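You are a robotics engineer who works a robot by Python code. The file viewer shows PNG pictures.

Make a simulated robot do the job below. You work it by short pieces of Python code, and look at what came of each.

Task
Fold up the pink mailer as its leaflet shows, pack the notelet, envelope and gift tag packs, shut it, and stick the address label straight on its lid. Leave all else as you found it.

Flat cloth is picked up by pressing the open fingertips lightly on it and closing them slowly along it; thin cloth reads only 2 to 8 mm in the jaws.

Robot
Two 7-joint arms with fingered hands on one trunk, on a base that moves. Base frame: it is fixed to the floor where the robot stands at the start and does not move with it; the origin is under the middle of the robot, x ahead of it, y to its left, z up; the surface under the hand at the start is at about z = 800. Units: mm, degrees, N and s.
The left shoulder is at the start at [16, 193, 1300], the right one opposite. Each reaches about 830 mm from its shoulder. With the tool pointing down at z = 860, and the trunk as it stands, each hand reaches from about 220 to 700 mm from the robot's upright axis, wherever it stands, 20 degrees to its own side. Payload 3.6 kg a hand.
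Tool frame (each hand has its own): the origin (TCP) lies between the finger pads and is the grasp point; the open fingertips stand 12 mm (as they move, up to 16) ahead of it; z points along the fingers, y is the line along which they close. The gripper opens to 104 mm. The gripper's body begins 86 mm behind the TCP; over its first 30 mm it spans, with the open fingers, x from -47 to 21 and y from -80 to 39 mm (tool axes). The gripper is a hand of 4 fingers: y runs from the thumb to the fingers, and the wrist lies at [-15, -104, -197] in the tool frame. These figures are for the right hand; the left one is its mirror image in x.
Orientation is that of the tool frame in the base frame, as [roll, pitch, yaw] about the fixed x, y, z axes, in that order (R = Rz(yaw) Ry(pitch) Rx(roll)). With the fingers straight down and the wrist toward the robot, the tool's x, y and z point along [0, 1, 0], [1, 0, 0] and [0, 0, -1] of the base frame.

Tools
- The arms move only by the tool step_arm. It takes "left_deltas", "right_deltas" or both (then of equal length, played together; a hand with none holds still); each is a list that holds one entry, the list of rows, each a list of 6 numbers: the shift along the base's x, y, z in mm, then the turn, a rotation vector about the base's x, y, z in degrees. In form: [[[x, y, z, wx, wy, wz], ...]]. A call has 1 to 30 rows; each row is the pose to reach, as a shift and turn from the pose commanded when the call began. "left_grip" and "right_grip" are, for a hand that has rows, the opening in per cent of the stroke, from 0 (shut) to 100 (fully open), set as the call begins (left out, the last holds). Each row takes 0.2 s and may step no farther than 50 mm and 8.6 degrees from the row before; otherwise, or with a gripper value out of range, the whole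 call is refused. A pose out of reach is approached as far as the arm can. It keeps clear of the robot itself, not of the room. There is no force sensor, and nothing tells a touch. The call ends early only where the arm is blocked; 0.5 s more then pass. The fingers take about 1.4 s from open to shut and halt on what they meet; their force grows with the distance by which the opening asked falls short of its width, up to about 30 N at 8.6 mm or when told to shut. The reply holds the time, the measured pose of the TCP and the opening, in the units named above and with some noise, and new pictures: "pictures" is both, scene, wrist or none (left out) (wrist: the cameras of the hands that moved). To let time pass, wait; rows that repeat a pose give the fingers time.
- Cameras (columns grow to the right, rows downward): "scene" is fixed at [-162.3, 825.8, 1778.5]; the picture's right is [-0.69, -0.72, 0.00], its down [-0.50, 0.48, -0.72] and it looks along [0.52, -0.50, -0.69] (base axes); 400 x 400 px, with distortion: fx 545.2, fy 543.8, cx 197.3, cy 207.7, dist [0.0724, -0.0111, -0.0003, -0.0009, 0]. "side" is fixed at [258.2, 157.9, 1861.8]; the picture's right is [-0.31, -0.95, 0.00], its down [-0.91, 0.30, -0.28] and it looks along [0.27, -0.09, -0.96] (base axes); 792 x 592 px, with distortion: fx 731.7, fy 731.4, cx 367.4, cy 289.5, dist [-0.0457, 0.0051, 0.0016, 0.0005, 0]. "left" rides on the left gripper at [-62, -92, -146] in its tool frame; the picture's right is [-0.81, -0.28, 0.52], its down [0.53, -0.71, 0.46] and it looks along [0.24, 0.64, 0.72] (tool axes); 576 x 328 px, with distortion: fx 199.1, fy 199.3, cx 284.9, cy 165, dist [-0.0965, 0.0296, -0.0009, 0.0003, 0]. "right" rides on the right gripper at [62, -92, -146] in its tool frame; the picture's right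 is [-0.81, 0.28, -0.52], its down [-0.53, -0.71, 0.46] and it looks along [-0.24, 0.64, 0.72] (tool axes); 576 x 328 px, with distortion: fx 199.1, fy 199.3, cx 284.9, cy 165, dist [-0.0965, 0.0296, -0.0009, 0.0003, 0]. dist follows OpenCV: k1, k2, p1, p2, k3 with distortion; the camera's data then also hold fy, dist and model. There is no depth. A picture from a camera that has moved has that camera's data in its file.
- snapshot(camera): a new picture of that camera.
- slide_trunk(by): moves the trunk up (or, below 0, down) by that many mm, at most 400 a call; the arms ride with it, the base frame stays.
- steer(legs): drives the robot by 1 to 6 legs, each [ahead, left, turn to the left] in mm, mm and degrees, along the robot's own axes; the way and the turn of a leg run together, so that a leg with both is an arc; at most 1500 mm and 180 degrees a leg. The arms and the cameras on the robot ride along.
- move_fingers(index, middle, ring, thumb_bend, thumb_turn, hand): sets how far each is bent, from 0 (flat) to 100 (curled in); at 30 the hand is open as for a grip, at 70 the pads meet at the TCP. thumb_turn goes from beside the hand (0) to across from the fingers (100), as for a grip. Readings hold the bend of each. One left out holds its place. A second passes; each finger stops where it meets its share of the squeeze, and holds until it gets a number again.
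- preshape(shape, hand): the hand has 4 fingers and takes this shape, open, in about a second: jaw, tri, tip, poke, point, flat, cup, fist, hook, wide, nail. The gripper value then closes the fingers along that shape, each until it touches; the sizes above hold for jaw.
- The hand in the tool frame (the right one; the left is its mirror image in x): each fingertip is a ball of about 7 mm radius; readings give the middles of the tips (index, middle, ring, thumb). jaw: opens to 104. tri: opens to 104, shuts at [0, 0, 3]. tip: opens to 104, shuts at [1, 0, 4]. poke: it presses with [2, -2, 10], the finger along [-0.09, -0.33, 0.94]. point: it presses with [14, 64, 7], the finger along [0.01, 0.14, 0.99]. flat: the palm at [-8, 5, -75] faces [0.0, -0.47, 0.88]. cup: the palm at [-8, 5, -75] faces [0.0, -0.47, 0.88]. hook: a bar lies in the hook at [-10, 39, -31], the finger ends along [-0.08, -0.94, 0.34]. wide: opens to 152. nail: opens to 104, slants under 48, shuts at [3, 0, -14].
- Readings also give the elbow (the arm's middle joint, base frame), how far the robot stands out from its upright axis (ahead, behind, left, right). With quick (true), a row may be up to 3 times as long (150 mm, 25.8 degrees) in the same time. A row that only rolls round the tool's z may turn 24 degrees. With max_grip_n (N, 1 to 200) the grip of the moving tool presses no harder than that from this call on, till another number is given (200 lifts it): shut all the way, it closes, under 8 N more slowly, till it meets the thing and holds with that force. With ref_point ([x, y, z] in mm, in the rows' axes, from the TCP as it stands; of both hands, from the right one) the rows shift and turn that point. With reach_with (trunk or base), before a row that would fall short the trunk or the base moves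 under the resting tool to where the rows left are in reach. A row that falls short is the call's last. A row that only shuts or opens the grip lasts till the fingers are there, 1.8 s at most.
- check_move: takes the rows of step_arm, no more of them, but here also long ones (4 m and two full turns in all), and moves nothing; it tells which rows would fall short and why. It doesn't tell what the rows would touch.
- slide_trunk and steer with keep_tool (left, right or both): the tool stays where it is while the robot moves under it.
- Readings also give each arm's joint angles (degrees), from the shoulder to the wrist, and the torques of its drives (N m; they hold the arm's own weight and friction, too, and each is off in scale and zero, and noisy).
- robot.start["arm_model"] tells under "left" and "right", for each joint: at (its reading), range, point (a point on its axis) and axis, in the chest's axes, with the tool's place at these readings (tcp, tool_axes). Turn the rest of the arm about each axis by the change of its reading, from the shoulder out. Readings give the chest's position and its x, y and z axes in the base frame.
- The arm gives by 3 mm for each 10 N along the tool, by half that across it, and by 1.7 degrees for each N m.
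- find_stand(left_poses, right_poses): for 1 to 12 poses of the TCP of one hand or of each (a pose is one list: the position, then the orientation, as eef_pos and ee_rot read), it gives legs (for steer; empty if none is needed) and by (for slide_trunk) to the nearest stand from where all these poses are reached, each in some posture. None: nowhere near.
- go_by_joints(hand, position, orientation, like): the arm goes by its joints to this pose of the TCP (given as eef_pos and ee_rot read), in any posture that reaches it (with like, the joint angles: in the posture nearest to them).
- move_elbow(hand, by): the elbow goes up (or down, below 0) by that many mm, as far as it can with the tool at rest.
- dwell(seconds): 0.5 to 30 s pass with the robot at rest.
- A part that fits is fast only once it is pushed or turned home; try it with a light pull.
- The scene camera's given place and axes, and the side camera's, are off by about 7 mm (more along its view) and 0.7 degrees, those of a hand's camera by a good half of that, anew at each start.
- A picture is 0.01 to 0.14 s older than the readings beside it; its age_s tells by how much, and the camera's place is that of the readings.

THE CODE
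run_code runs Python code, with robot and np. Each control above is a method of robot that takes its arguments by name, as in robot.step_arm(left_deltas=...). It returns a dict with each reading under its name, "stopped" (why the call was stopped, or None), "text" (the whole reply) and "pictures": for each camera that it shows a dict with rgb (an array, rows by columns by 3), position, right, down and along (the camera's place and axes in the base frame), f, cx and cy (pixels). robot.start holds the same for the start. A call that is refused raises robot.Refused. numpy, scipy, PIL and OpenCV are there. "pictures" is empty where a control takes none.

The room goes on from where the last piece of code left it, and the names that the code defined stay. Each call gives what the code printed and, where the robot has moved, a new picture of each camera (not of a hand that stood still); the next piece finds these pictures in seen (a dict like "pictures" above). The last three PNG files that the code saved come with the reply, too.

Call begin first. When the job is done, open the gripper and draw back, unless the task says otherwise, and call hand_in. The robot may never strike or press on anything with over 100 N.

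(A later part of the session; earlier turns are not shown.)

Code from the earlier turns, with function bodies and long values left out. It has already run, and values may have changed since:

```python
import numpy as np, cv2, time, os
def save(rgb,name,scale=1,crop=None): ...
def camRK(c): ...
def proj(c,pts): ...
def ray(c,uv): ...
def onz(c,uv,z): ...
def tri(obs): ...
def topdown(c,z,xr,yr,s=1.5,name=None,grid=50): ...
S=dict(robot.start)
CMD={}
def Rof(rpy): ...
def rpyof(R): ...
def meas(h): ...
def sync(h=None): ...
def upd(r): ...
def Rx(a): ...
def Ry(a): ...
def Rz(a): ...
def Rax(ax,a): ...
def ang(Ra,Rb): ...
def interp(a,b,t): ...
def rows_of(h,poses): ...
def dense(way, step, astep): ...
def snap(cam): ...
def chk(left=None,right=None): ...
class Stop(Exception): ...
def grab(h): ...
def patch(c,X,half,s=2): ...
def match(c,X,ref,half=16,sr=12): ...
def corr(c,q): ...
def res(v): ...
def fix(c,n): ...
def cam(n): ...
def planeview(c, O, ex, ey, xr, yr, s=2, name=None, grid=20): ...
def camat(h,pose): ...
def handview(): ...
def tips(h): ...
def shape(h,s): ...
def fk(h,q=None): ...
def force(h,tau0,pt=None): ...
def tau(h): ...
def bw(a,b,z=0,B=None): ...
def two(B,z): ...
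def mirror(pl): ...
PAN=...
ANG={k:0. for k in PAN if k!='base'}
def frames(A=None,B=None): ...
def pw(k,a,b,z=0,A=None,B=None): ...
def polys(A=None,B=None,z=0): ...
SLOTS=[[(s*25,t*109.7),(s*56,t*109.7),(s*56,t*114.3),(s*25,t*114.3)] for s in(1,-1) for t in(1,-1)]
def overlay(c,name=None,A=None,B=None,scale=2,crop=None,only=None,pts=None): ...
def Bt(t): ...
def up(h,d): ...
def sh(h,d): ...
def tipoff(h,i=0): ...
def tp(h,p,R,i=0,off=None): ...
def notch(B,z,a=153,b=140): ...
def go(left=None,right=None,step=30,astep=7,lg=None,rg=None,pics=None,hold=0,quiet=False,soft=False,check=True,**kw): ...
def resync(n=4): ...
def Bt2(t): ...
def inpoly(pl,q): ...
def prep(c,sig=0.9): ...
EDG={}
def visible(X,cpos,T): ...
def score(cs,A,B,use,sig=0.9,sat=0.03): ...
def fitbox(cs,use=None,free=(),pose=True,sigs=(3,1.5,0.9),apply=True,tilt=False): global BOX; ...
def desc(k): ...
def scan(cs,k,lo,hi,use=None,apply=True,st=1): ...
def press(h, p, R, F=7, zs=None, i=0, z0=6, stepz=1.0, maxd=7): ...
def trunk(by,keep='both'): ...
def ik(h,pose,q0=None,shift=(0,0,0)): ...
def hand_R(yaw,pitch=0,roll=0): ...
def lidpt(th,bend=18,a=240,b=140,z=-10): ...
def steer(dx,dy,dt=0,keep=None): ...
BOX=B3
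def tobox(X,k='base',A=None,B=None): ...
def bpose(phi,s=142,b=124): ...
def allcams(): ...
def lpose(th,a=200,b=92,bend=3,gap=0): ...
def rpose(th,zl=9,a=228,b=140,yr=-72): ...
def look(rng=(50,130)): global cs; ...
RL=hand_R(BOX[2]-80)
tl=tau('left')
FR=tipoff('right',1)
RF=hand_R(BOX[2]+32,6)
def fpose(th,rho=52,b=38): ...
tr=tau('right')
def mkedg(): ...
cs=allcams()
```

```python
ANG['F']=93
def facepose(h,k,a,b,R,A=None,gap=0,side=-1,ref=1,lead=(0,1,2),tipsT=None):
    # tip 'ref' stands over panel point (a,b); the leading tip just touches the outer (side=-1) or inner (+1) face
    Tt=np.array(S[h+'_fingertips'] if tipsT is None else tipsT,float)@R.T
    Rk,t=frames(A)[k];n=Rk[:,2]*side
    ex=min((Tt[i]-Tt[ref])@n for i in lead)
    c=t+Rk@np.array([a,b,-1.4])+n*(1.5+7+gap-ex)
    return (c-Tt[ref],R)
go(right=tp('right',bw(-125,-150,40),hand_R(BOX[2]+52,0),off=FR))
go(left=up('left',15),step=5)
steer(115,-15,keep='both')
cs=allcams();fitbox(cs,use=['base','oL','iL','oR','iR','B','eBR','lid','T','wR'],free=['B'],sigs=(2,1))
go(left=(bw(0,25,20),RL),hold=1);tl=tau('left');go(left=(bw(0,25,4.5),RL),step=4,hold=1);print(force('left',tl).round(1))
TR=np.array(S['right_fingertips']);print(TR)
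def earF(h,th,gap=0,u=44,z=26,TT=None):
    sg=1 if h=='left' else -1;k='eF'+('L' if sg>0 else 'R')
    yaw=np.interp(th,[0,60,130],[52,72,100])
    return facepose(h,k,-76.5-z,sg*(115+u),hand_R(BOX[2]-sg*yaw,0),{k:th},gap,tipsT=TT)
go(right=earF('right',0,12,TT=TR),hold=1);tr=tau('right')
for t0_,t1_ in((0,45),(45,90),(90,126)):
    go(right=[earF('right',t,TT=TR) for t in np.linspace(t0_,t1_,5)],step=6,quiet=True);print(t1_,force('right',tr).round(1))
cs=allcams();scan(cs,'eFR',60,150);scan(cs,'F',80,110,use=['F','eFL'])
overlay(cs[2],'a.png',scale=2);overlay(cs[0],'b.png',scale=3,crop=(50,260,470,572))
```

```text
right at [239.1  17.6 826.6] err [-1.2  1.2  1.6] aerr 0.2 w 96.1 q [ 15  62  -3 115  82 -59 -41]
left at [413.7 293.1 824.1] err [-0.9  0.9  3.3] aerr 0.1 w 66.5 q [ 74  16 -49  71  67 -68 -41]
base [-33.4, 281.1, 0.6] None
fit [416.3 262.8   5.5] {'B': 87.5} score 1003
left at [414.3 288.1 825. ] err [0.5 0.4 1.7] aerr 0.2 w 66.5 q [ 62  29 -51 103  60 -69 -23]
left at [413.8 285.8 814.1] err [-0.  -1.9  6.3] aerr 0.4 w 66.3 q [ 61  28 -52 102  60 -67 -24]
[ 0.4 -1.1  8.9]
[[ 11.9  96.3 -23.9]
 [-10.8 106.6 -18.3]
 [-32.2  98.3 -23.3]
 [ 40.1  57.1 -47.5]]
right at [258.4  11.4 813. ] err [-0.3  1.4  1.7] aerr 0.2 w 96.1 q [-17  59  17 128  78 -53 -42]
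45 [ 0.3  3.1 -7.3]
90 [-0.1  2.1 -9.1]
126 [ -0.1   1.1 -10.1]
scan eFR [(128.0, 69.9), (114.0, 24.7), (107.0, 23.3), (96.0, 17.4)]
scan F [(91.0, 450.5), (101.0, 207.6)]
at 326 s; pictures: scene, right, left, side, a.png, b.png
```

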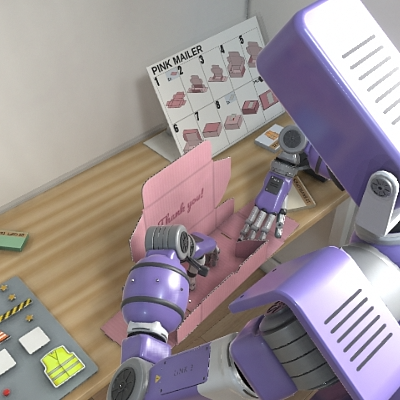

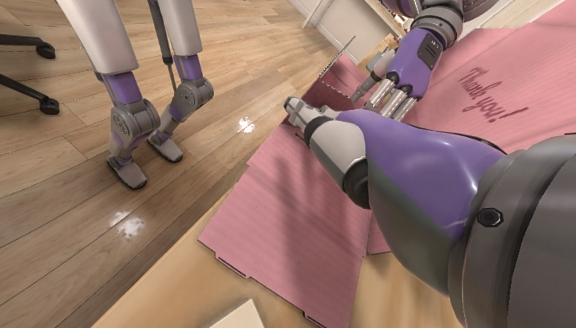

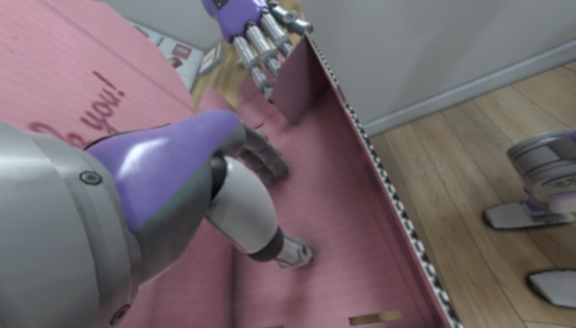

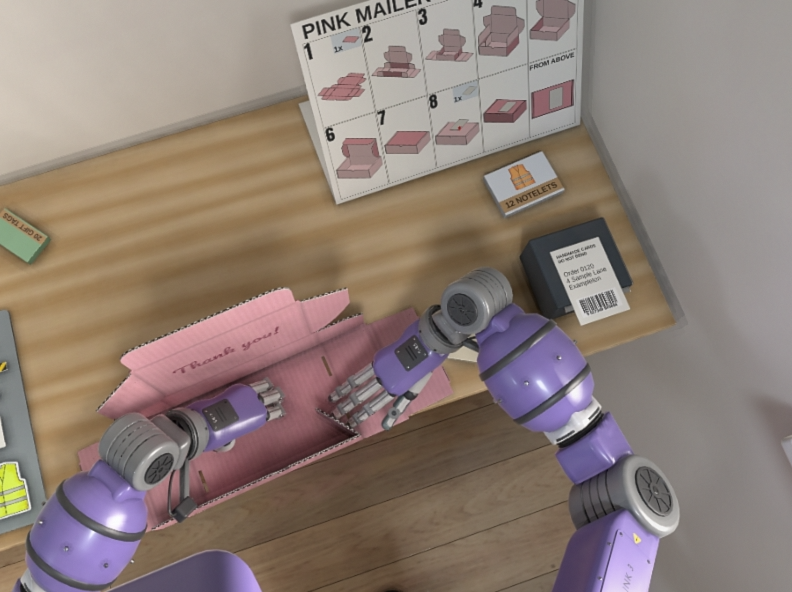

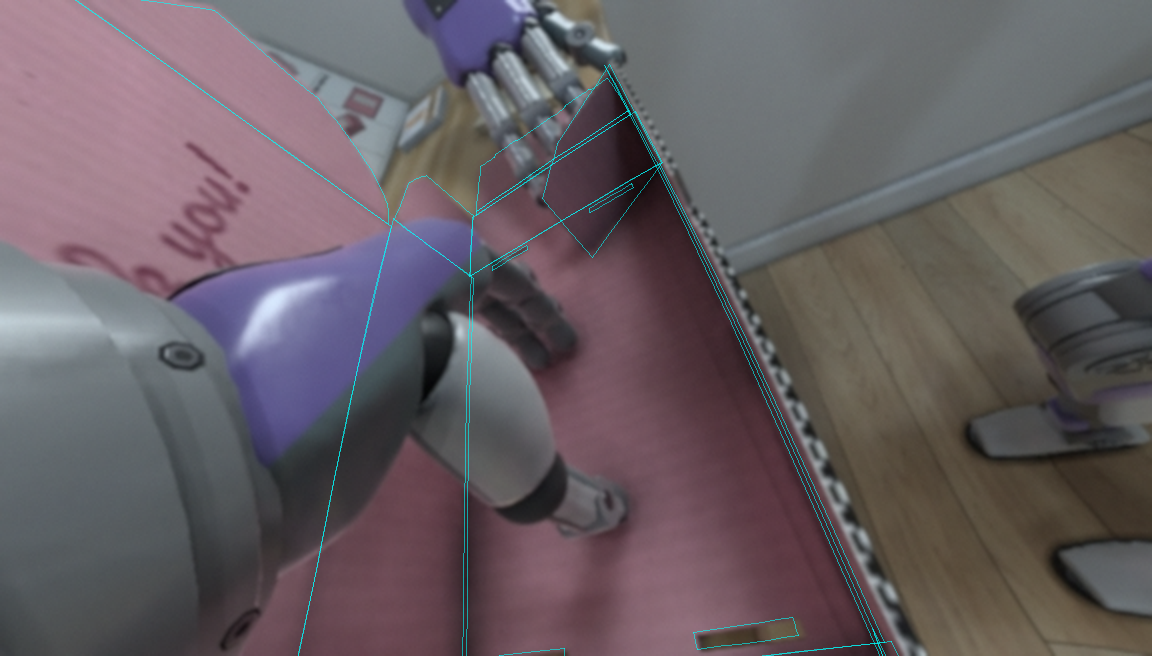

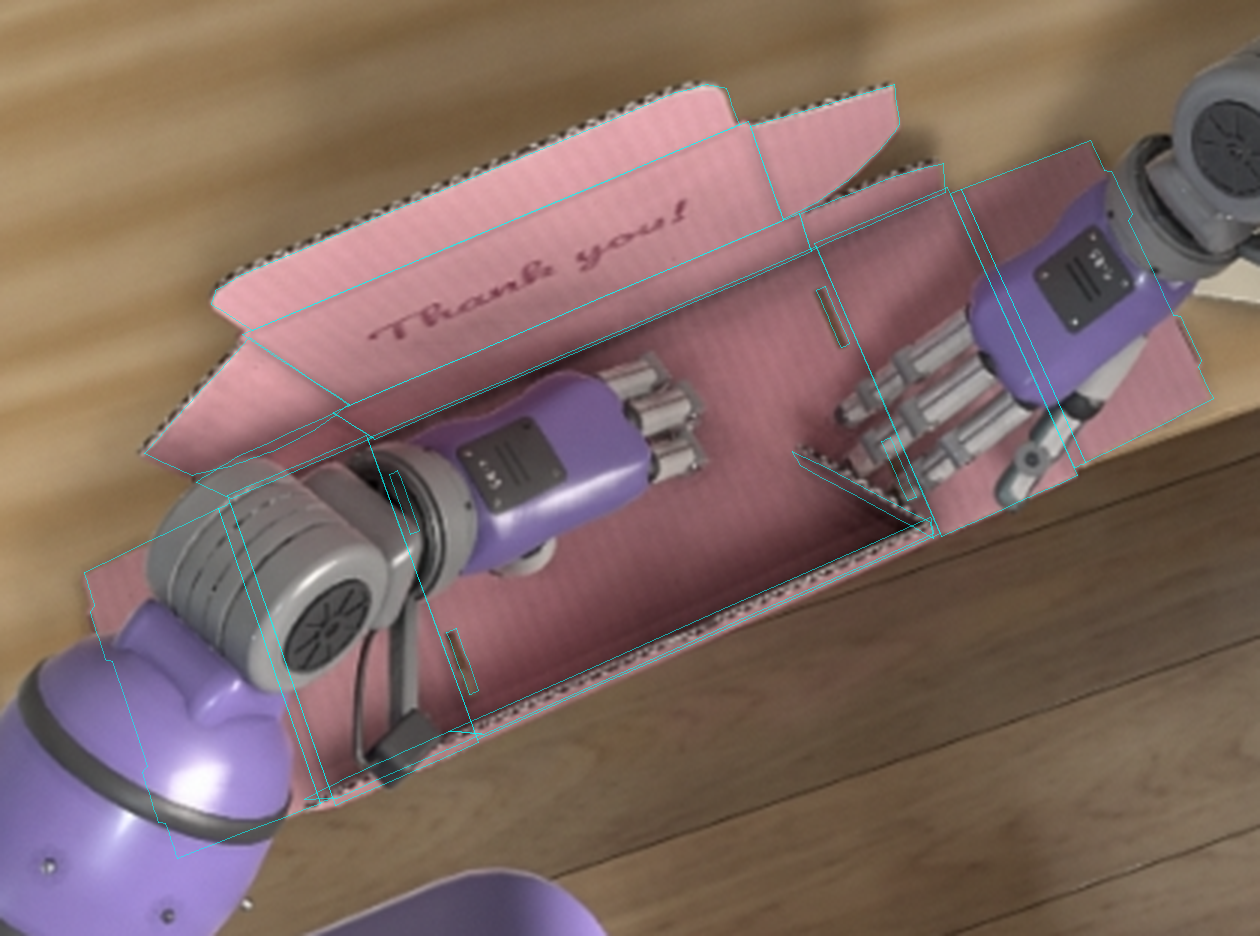

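```python
robot.dwell(seconds=1)
go(right=[earF('right',t,TT=TR) for t in(115,100,90)]+[tp('right',bw(-25,-175,28),hand_R(BOX[2]+88),off=TR[1])],step=10)
robot.dwell(seconds=.5);cs=allcams();scan(cs,'eFR',60,130);scan(cs,'F',80,110,use=['F','eFL'])
def earB(h,th,gap=0,u=44,z=24,TT=None):
    sg=1 if h=='left' else -1;k='eB'+('L' if sg>0 else 'R')
    yaw=np.interp(th,[0,60,130],[104,96,78])
    return facepose(h,k,76.5+z,sg*(115+u),hand_R(BOX[2]-sg*yaw,0),{k:th},gap,tipsT=TT,ref=0 if th<80 else 1)
q=None
for th in(0,45,90,127):
    p,R=earB('right',th,TT=TR);q,e,el=ik('right',(p,R),q);print(th,q.round(),round(e),el.round(),tobox(p+TR@R.T,'eBR',{'eBR':th}).round().tolist())
overlay(cs[2],'a.png',scale=2)
```

```text
right at [403.5 -19.3 813.9] err [-0.6  1.6  0.9] aerr 0.3 w 96.1 q [ 48  51 -22  84  92 -88 -84]
scan eFR [(83.0, 95.6), (91.0, 94.6), (120.0, 33.5), (127.0, 31.3)]
scan F [(88.0, 453.0), (100.0, 229.6)]
0 [  91.   20.  -39.   16.   75.  -95. -121.] 25 [ 321.   17. 1105.] [[101.0, -159.0, -10.0], [96.0, -144.0, -30.0], [102.0, -146.0, -52.0], [123.0, -204.0, 9.0]]
45 [  79.   28.  -35.   39.   79.  -95. -106.] 0 [ 272.  -42. 1046.] [[101.0, -159.0, -10.0], [96.0, -135.0, -15.0], [102.0, -123.0, -35.0], [123.0, -206.0, -24.0]]
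90 [ 60.  40. -27.  75.  84. -90. -82.] 0 [ 192.  -99. 1004.] [[105.0, -182.0, -20.0], [101.0, -159.0, -10.0], [106.0, -138.0, -19.0], [127.0, -213.0, -58.0]]
127 [ 52.  41. -25.  87.  81. -82. -67.] 0 [ 164. -107.  991.] [[105.0, -175.0, -31.0], [101.0, -159.0, -12.0], [106.0, -136.0, -10.0], [127.0, -184.0, -79.0]]
at 331 s; pictures: scene, right, side, a.png
```

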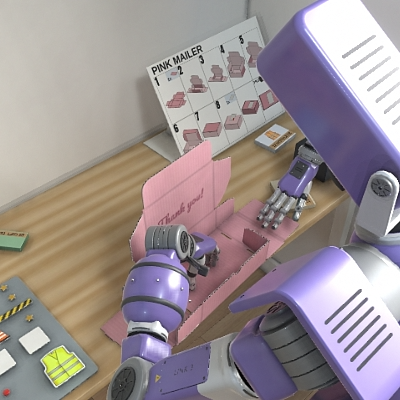

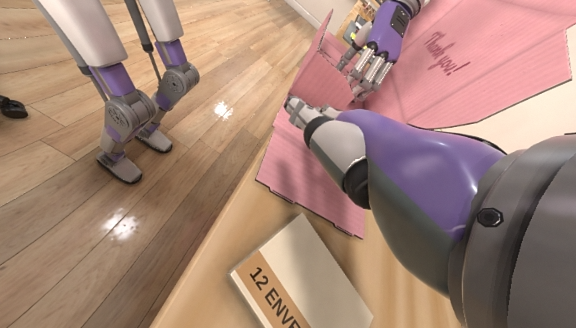

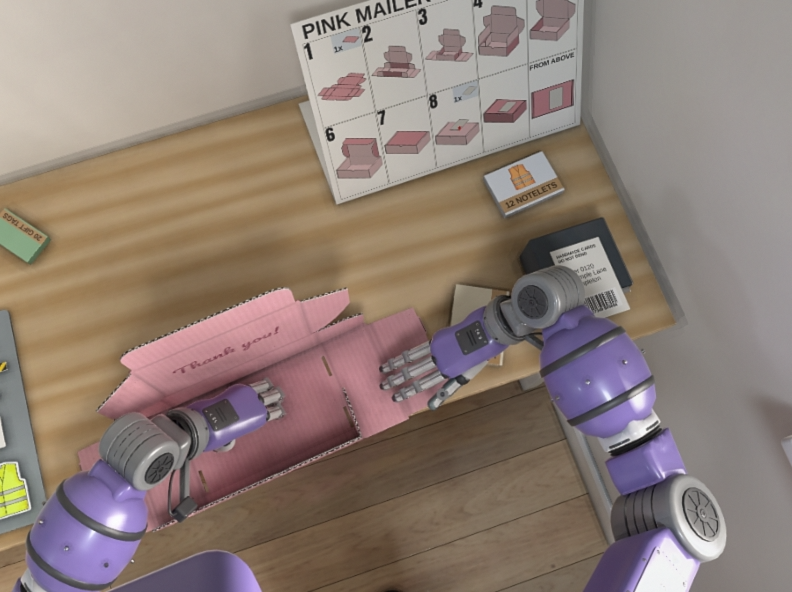

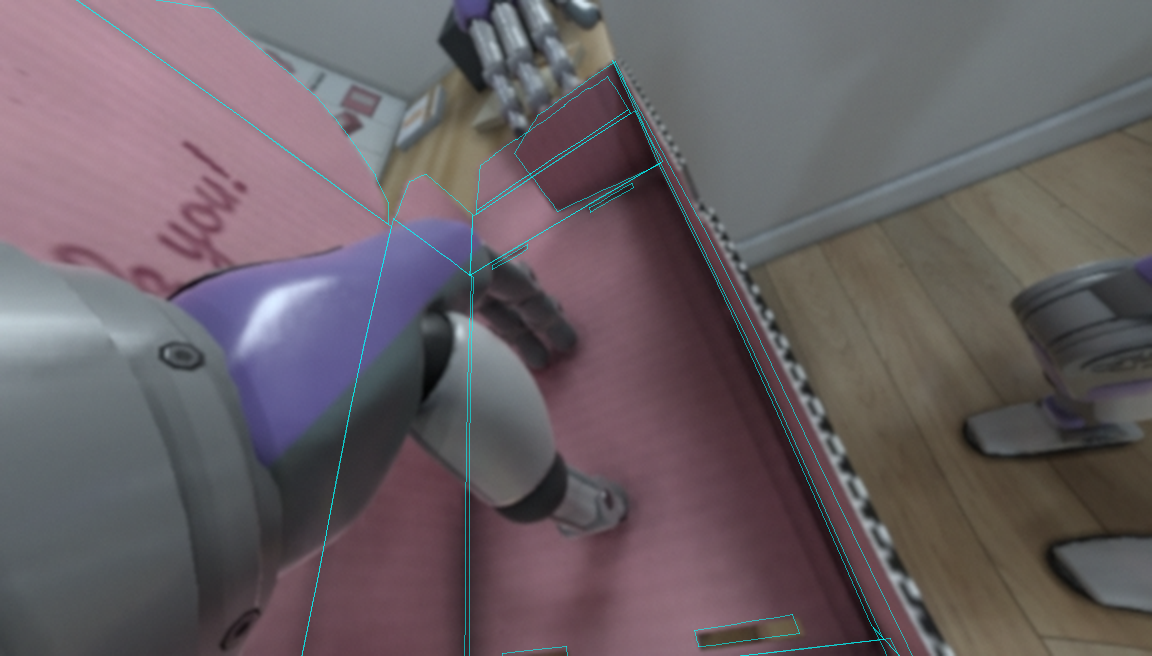

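```python
ANG['F']=88;ANG['eFR']=85
go(right=[earF('right',t,TT=TR) for t in(85,100,115,125,131)],step=7);robot.dwell(seconds=1)
go(right=[earF('right',t,TT=TR) for t in(115,100,90)]+[tp('right',bw(-25,-175,28),hand_R(BOX[2]+88),off=TR[1])],step=10)
def earB(h,th,gap=0,u=44,z=24,TT=None):
    sg=1 if h=='left' else -1;k='eB'+('L' if sg>0 else 'R')
    yaw=np.interp(th,[0,25,60,130],[88,96,95,78])
    w=np.interp(th,[40,90],[0,1]);R=hand_R(BOX[2]-sg*yaw,0)
    p0=facepose(h,k,76.5+z,sg*(115+u),R,{k:th},gap,tipsT=TT,ref=0)[0];p1=facepose(h,k,76.5+z,sg*(115+u),R,{k:th},gap,tipsT=TT,ref=1)[0]
    return (p0*(1-w)+p1*w,R)
R88=hand_R(BOX[2]+80)
way=[tp('right',bw(10,-215,30),R88,off=TR[1]),tp('right',bw(118,-212,30),hand_R(BOX[2]+72),off=TR[1]),tp('right',bw(120,-160,26),hand_R(BOX[2]+78),off=TR[1]),earB('right',0,3,TT=TR)]
print(chk(right=way+[earB('right',t,TT=TR) for t in(0,15,30,60,90,130)]))
```

```text
right at [405.5  60.9 812.8] err [-1.5  1.5  1.7] aerr 0.3 w 96.1 q [ 55  43 -30  87  87 -92 -83]
right at [403.9 -19.9 815.1] err [-0.2  1.   2.1] aerr 0.3 w 0.3 q [ 48  51 -22  84  91 -88 -84]
every row is in reach
right fingertips at the last pose, as now bent (base frame): [[437.0, 165.0, 836.0], [461.0, 172.0, 830.0], [482.0, 162.0, 835.0], [405.0, 129.0, 858.0]]
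at 339 s; pictures: scene, right, side
```

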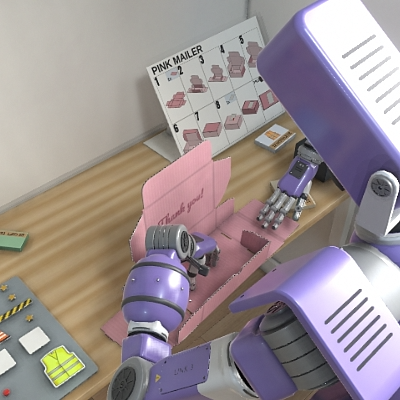

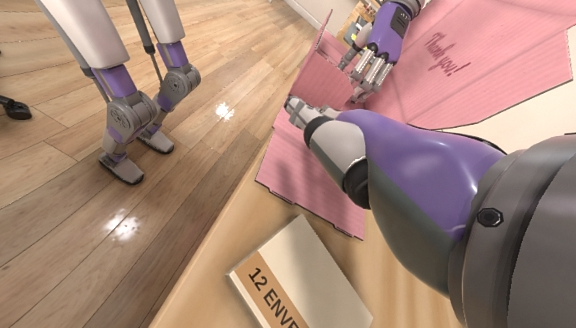

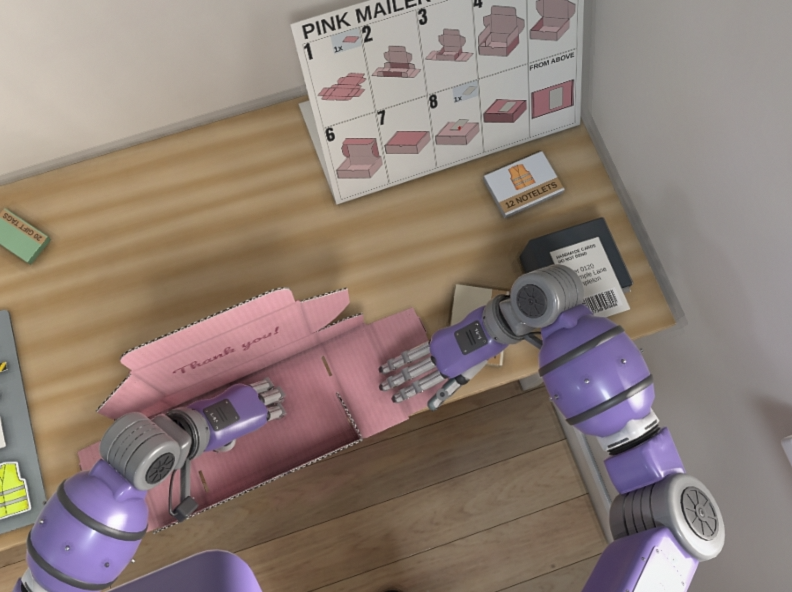

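```python
go(right=way,step=18)
go(right=[earB('right',t,TT=TR) for t in np.linspace(0,130,14)],step=7);robot.dwell(seconds=1)
cs=allcams();scan(cs,'eBR',90,150);save(cs[0]['rgb'],'c.png',3,(50,260,470,572))
go(right=[earB('right',t,TT=TR) for t in(115,100,90)]+[tp('right',bw(25,-185,30),hand_R(BOX[2]+85),off=TR[1])],step=10)
robot.dwell(seconds=.5);cs=allcams();ANG['eBR']=88;ANG['eFR']=89
fitbox(cs,use=['base','oL','iL','oR','iR','B','F','eFL','eFR','eBR','lid','T','wR'],free=['F','B','eFR','eBR'],sigs=(1.5,1))
overlay(cs[2],'a.png',scale=2);overlay(cs[0],'b.png',scale=3,crop=(50,260,470,572))
```

```text
right at [536.5  17.5 803.7] err [-1.7 -0.3  2.1] aerr 0.3 w 0.3 q [  81   27  -32   34   78  -90 -102]
right at [439.9  64.1 810.9] err [ 0.6 -2.7  1.5] aerr 0.8 w 0.3 q [ 52  42 -25  89  81 -81 -65]
scan eBR [(134.0, 5.6), (124.0, 1.4), (114.0, -4.1), (100.0, -18.6)]
right at [449.  -24.5 817.4] err [-0.3  1.1  2.4] aerr 0.5 w 96.0 q [ 58  46 -24  72  88 -90 -86]
fit [392.1 302.9  -4.6] {'F': 85.5, 'B': 104.6, 'eFR': 90.7, 'eBR': 89.2} score 1186
at 352 s; pictures: scene, right, side, c.png, a.png, b.png
```

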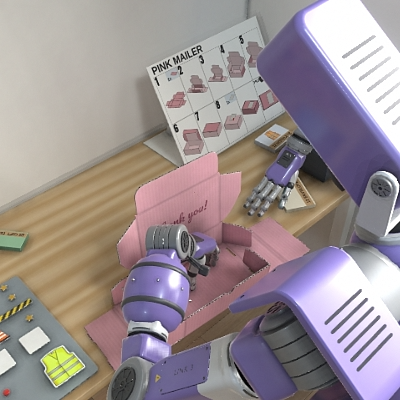

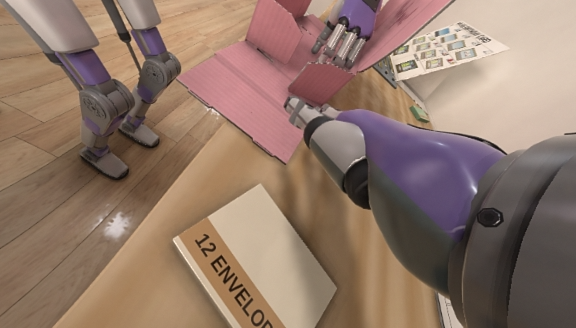

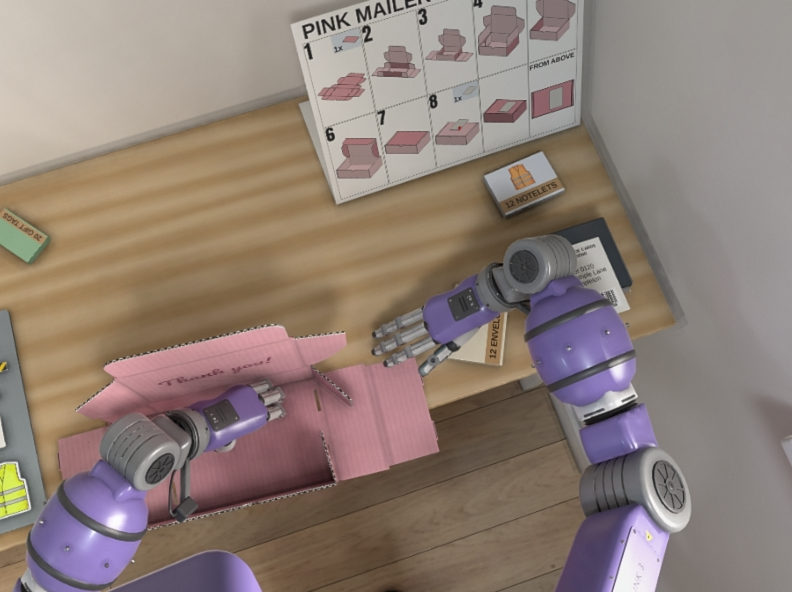

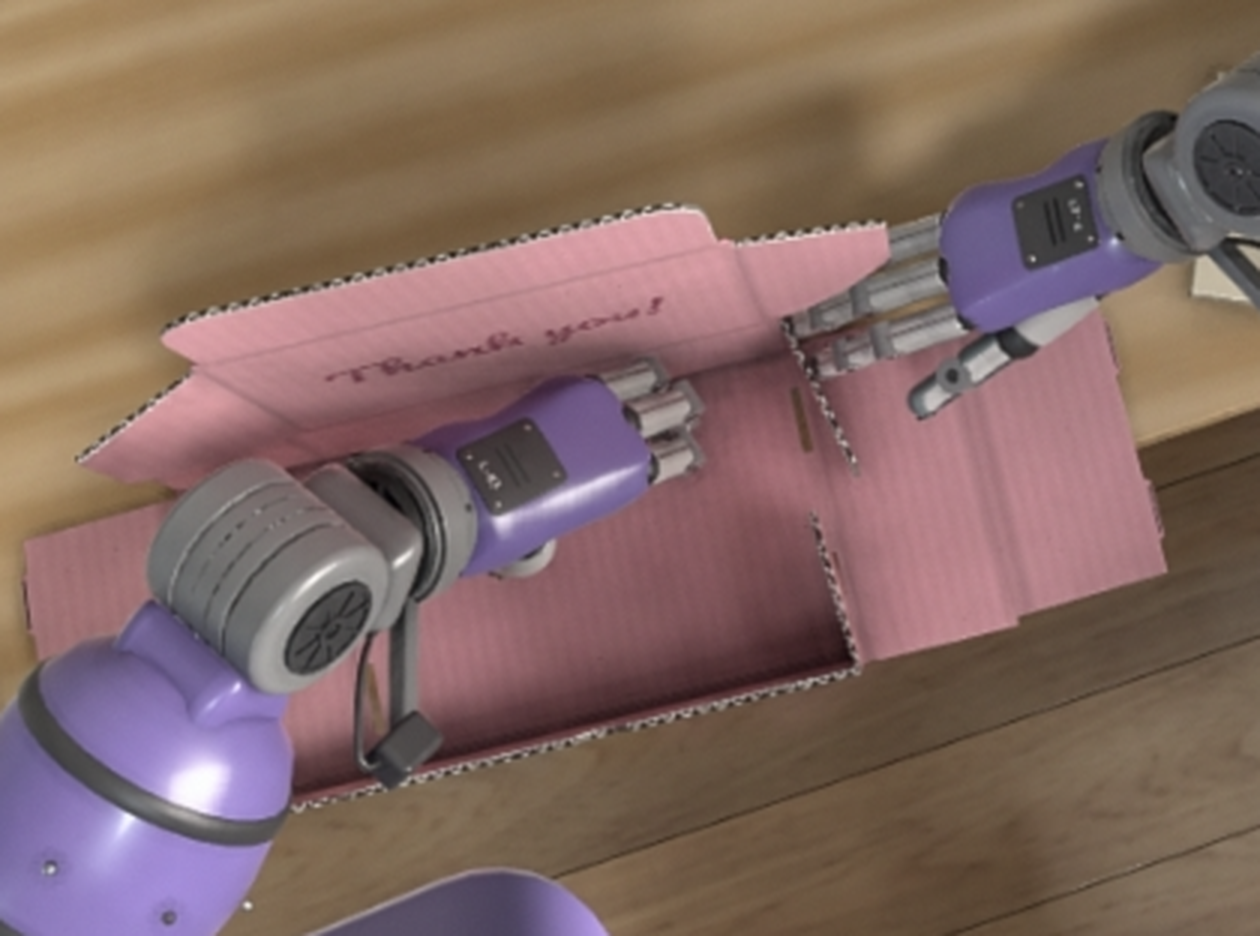

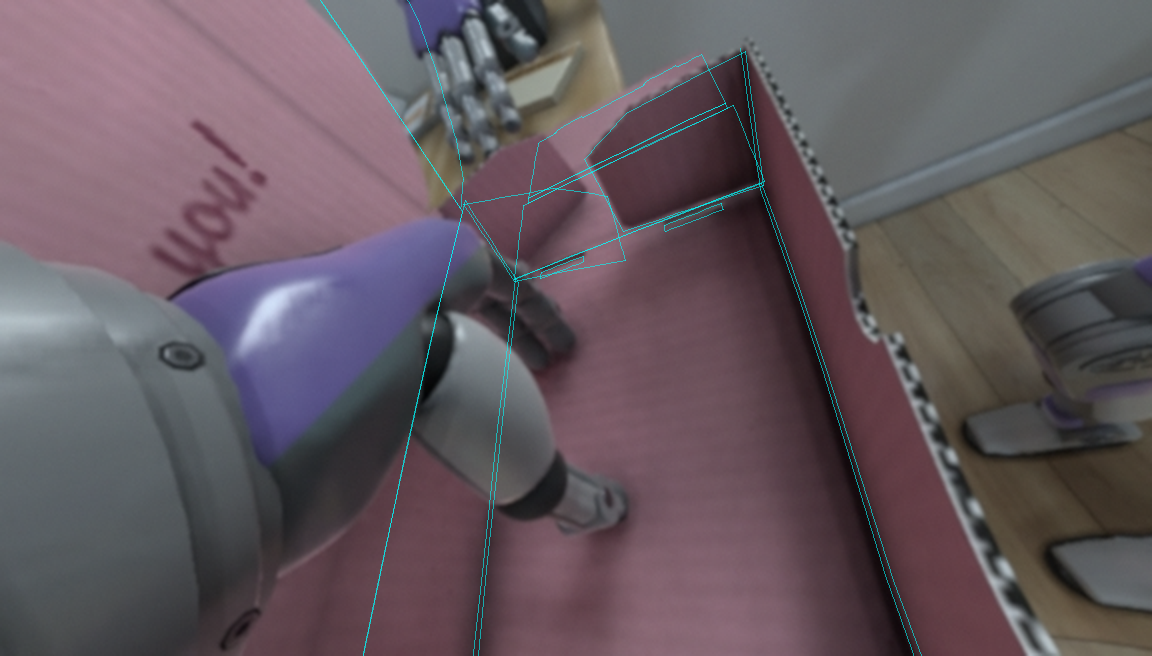

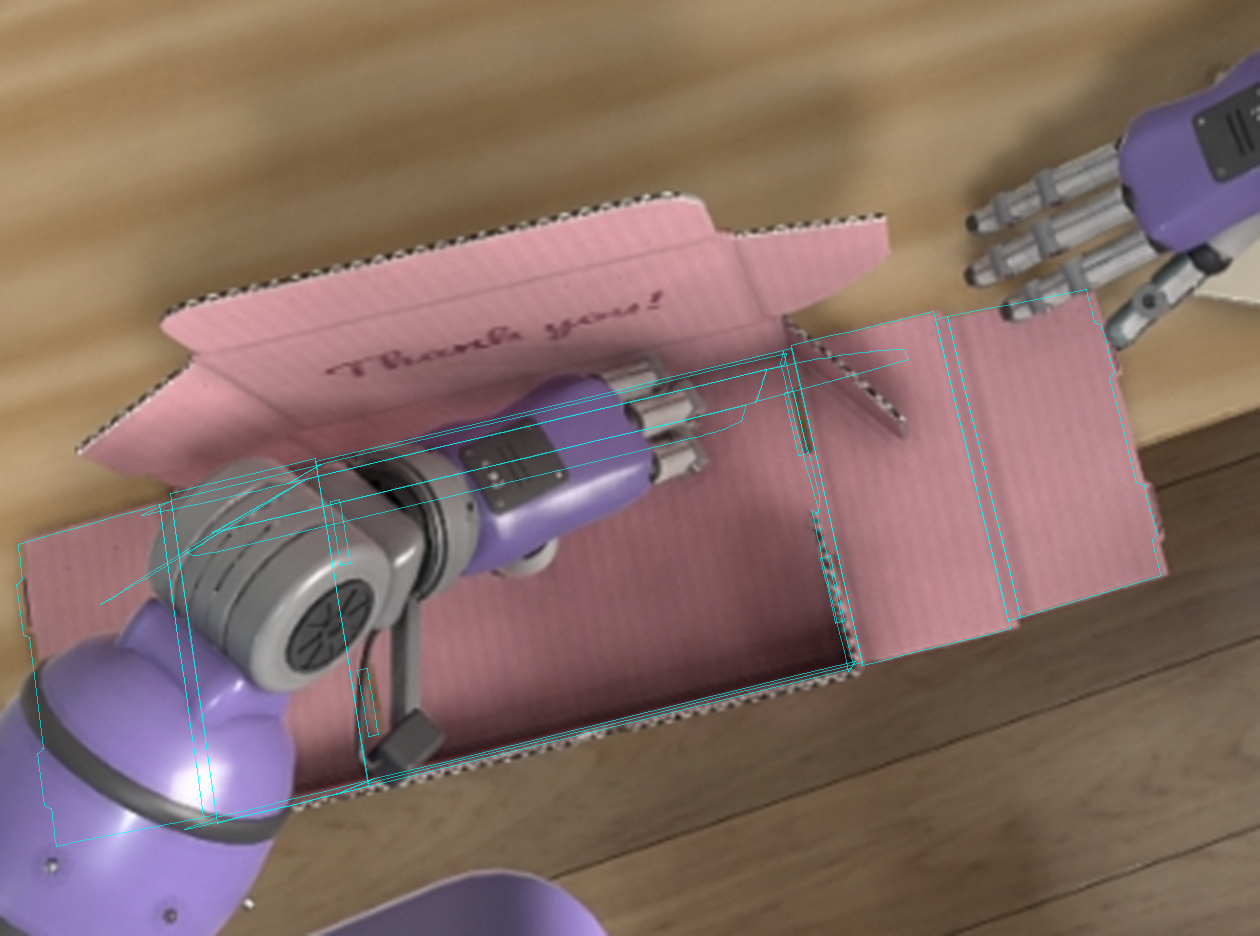

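```python
ANG.update(B=81,eBR=60,F=86,eFR=90,lid=0,T=0);BOX=[392,301,-4.6]
fitbox(cs,use=['base','oL','iL','oR','iR','B','F','eFL','eFR','eBR','lid','T','wR'],free=['F','B','eFR','eBR'],sigs=(2,1))
overlay(cs[2],'a.png',scale=2);overlay(cs[0],'b.png',scale=3,crop=(50,260,470,572))
print(force('left',tl).round(1),tobox(tips('left')).round(1),S['left_eef_pos'],CMD['left'][0],S['chest position'])
```

```text
fit [392.9 300.9  -5. ] {'F': 85.0, 'B': 87.2, 'eFR': 91.7, 'eBR': 59.3} score 1567
[ 0.7 -1.2  9.3] [[ 30.9 -53.9   7. ]
 [ 46.7 -47.5   8.1]
 [ 61.6 -41.8  10.7]
 [  7.8  24.8   8.4]] [413.7, 286.0, 814.2] [413.84086534 287.68018671 807.8       ] [9.6, 280.9, 1203.7]
at 352 s; pictures: a.png, b.png
```

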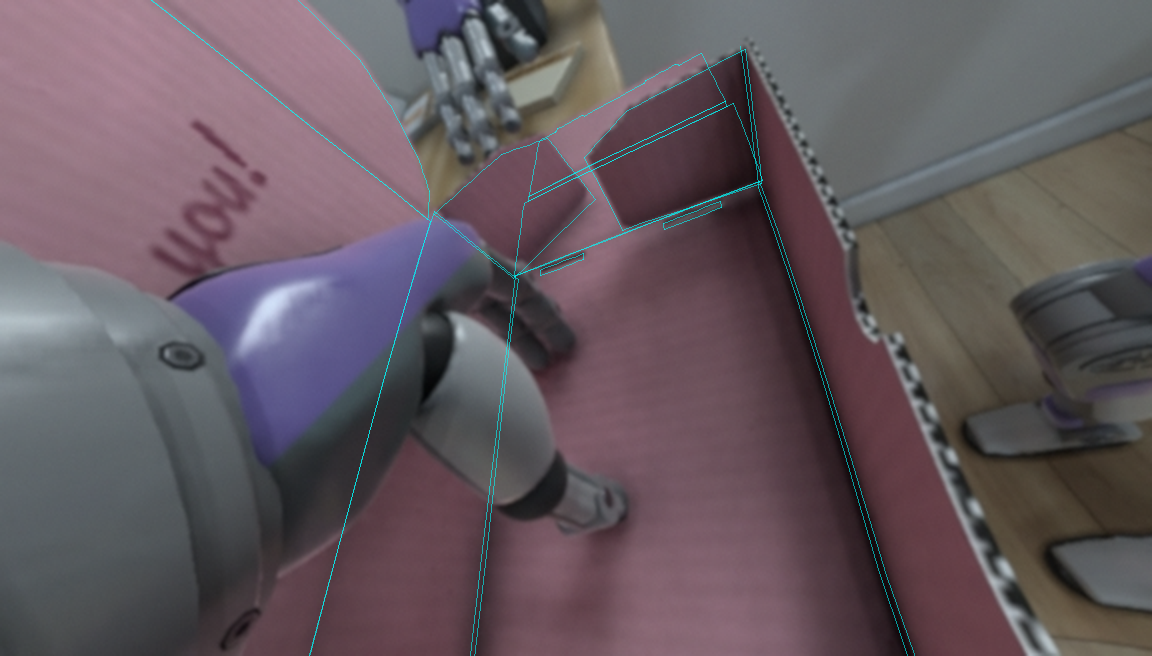

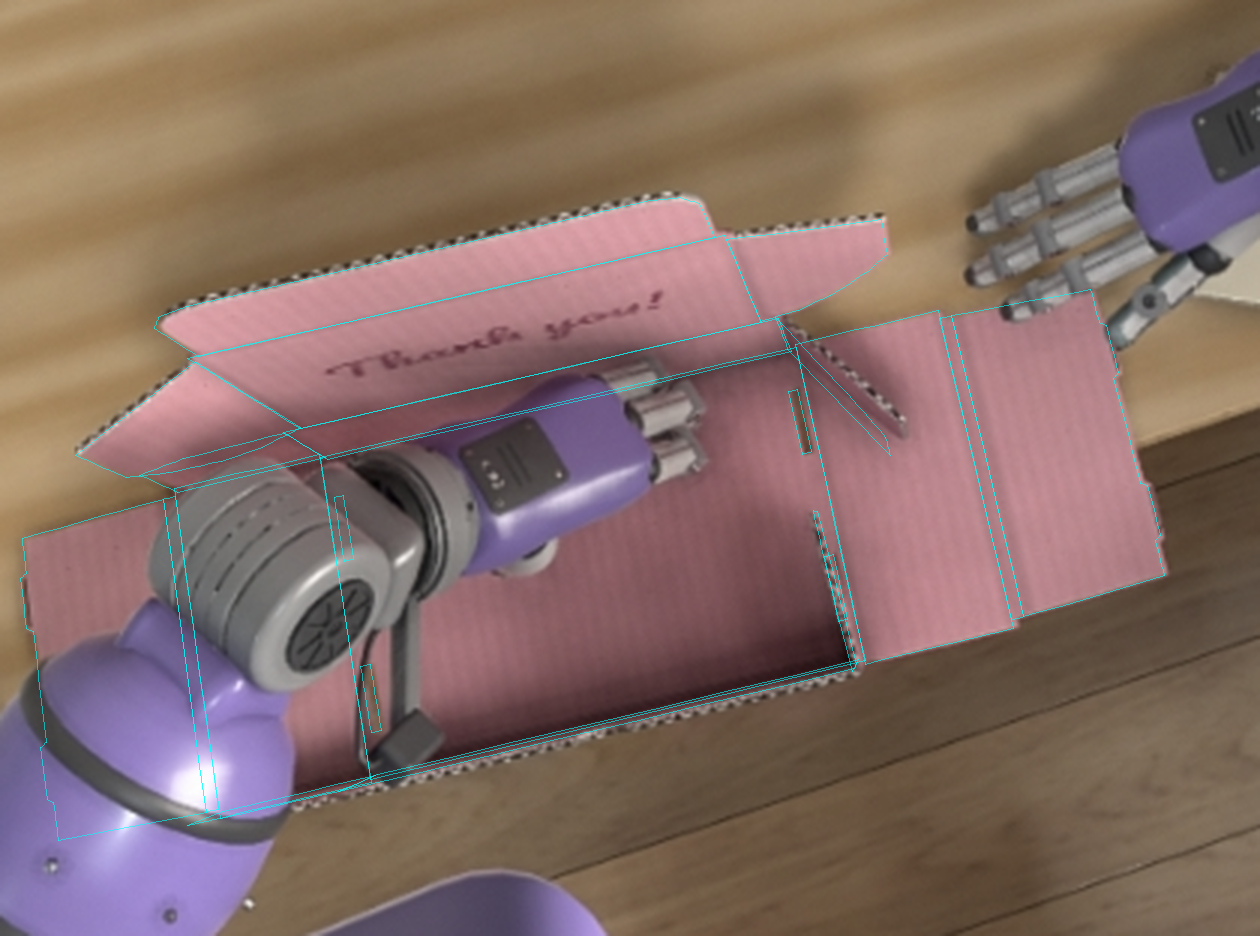

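```python
def pin(h,p,R,F=11,z0=22,zc=11,far=60):
    go(**{h:(np.array(p)+[0,0,z0],R)},hold=1,quiet=True,step=15);t0=tau(h);z=zc-1
    for i in range(8):
        go(**{h:(np.array(p)+[0,0,z],R)},hold=1,quiet=True,step=4,check=False);f=force(h,t0)
        if f[2]>F-1.2: break
        z-=np.clip((F-f[2])/2.2,1,3)
    print('pin',h,'z %.1f'%z,f.round(1));return t0
go(left=up('left',16),step=5,quiet=True)
RL=hand_R(BOX[2]-78);tl=pin('left',bw(12,22),RL,12)
def quick(free=(),use=None,cams=('side','left','right')):
    global cs
    cs=[cam(n) for n in cams];fitbox(cs,use=use or ['base','oR','iR','oL','iL']+list(free),free=list(free),sigs=(2,1))
quick()
ANG['eBR']=57
go(right=[tp('right',bw(45,-200,28),hand_R(BOX[2]+92),off=TR[1]),earB('right',57,10,u=48,TT=TR)],step=12)
for t0_,t1_ in((57,85),(85,110)):
    go(right=[earB('right',t,u=48,TT=TR) for t in np.linspace(t0_,t1_,4)],step=6,quiet=True);ANG['eBR']=t1_
    quick(['eBR']);print(force('left',tl).round(1))
overlay(cs[0],'b.png',scale=3,crop=(50,260,470,572))
```

```text
pin left z 5.0 [ 1.1 -2.5 11.1]
fit [392.8 300.1  -5. ] {} score 478
right at [430.4  40.6 807.3] err [-0.7  1.1  1.9] aerr 0.2 w 96.0 q [ 53  44 -26  85  85 -84 -75]
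fit [392.  299.7  -4.9] {'eBR': 85.3} score 506
[ 2.2 -3.5 10.2]
fit [392.3 299.5  -5. ] {'eBR': 114.2} score 490
[ 1.8 -3.2 10.4]
at 365 s; pictures: scene, right, left, side, b.png
```

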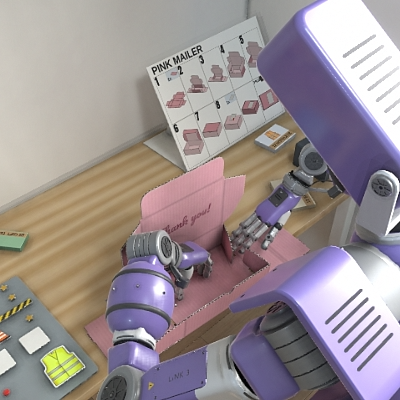

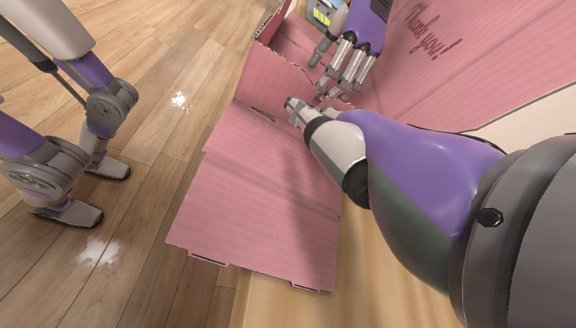

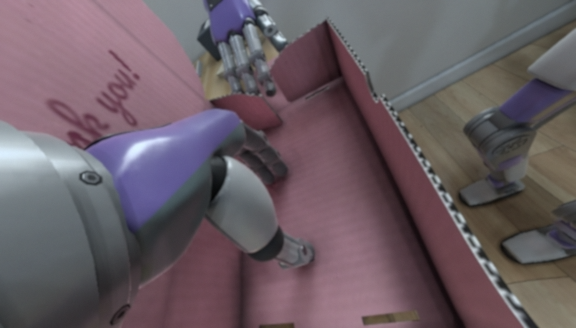

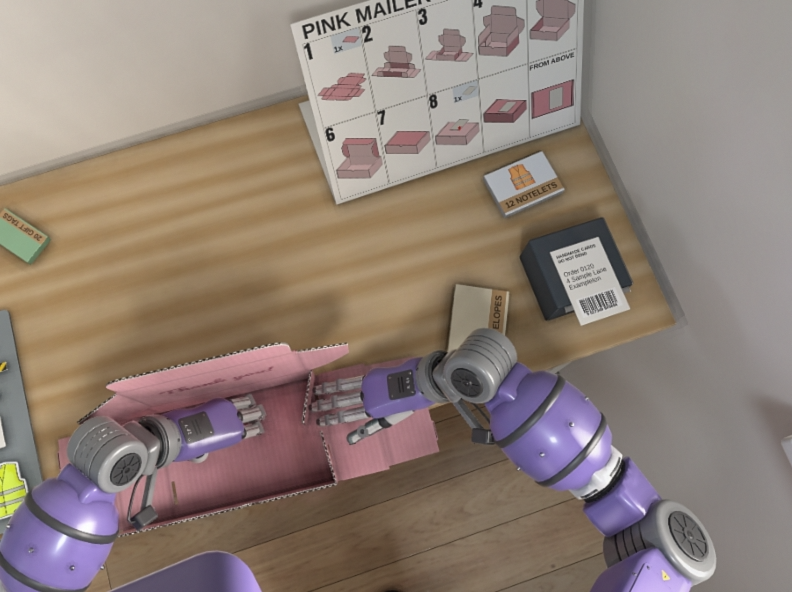

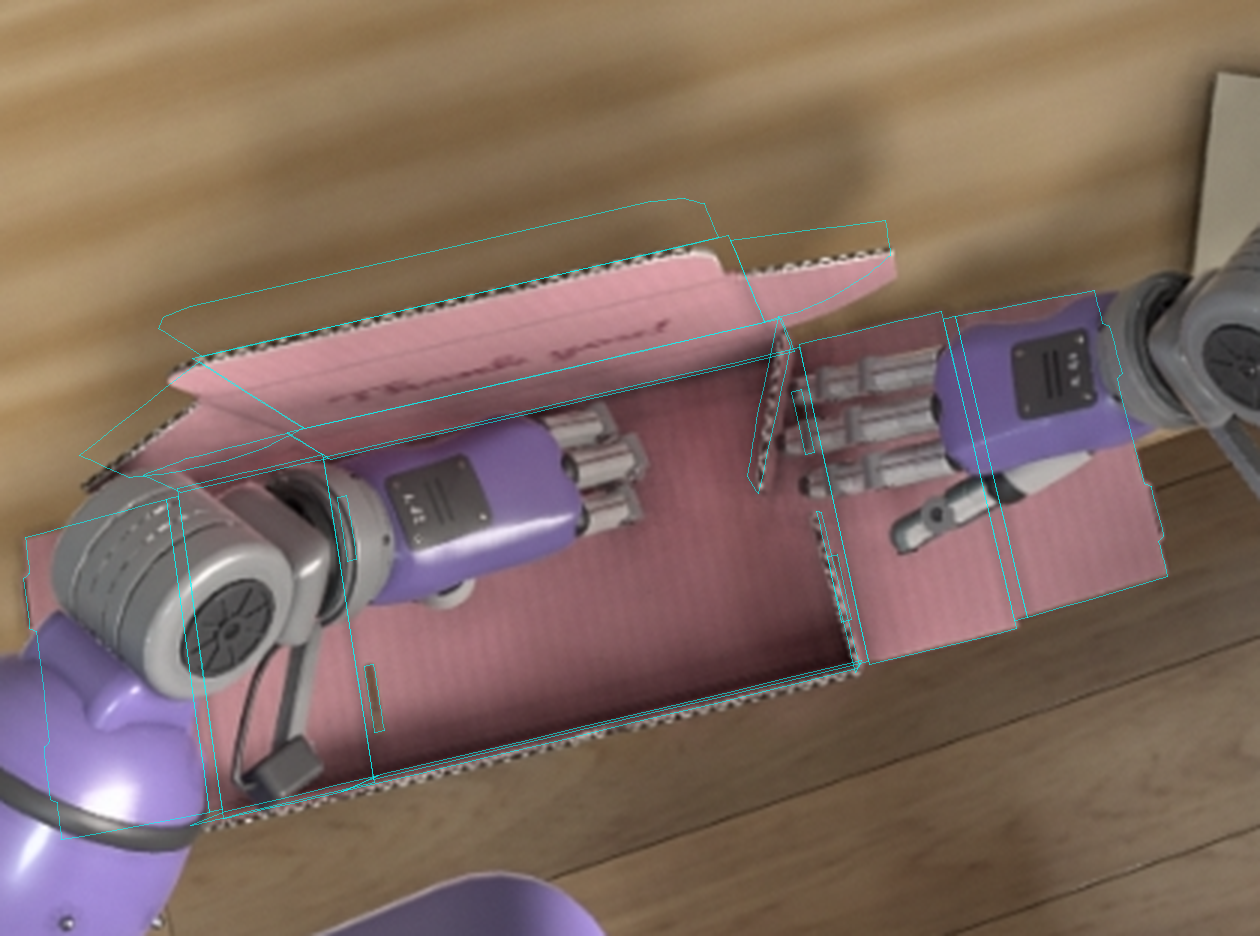

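```python
ANG['B']=91
go(right=[earB('right',t,u=48,TT=TR) for t in(118,125,131)],step=6,quiet=True);robot.dwell(seconds=1);ANG['eBR']=130
quick(['eBR','B'],use=['base','oR','iR','oL','iL','eBR','B','lid','T','wR'])
go(right=[earB('right',t,u=48,TT=TR) for t in(115,100,90)]+[tp('right',bw(25,-185,30),hand_R(BOX[2]+85),off=TR[1])],step=10)
ANG['eBR']=90
quick(['eBR','B','F','eFR'],use=['base','oR','iR','oL','iL','eBR','B','lid','T','wR','F','eFR','eFL'])
overlay(cs[1],'a.png',scale=2);overlay(cs[0],'b.png',scale=3,crop=(50,260,470,572))
```

```text
fit [392.2 298.7  -4.9] {'eBR': 132.5, 'B': 88.3} score 814
right at [371.8  10.8 817. ] err [-0.5  1.7  2. ] aerr 0.4 w 96.0 q [ 34  56 -16 101  90 -74 -66]
fit [393.2 300.4  -5. ] {'eBR': 92.7, 'B': 87.5, 'F': 85.0, 'eFR': 93.1} score 1232
at 370 s; pictures: scene, right, side, a.png, b.png
```

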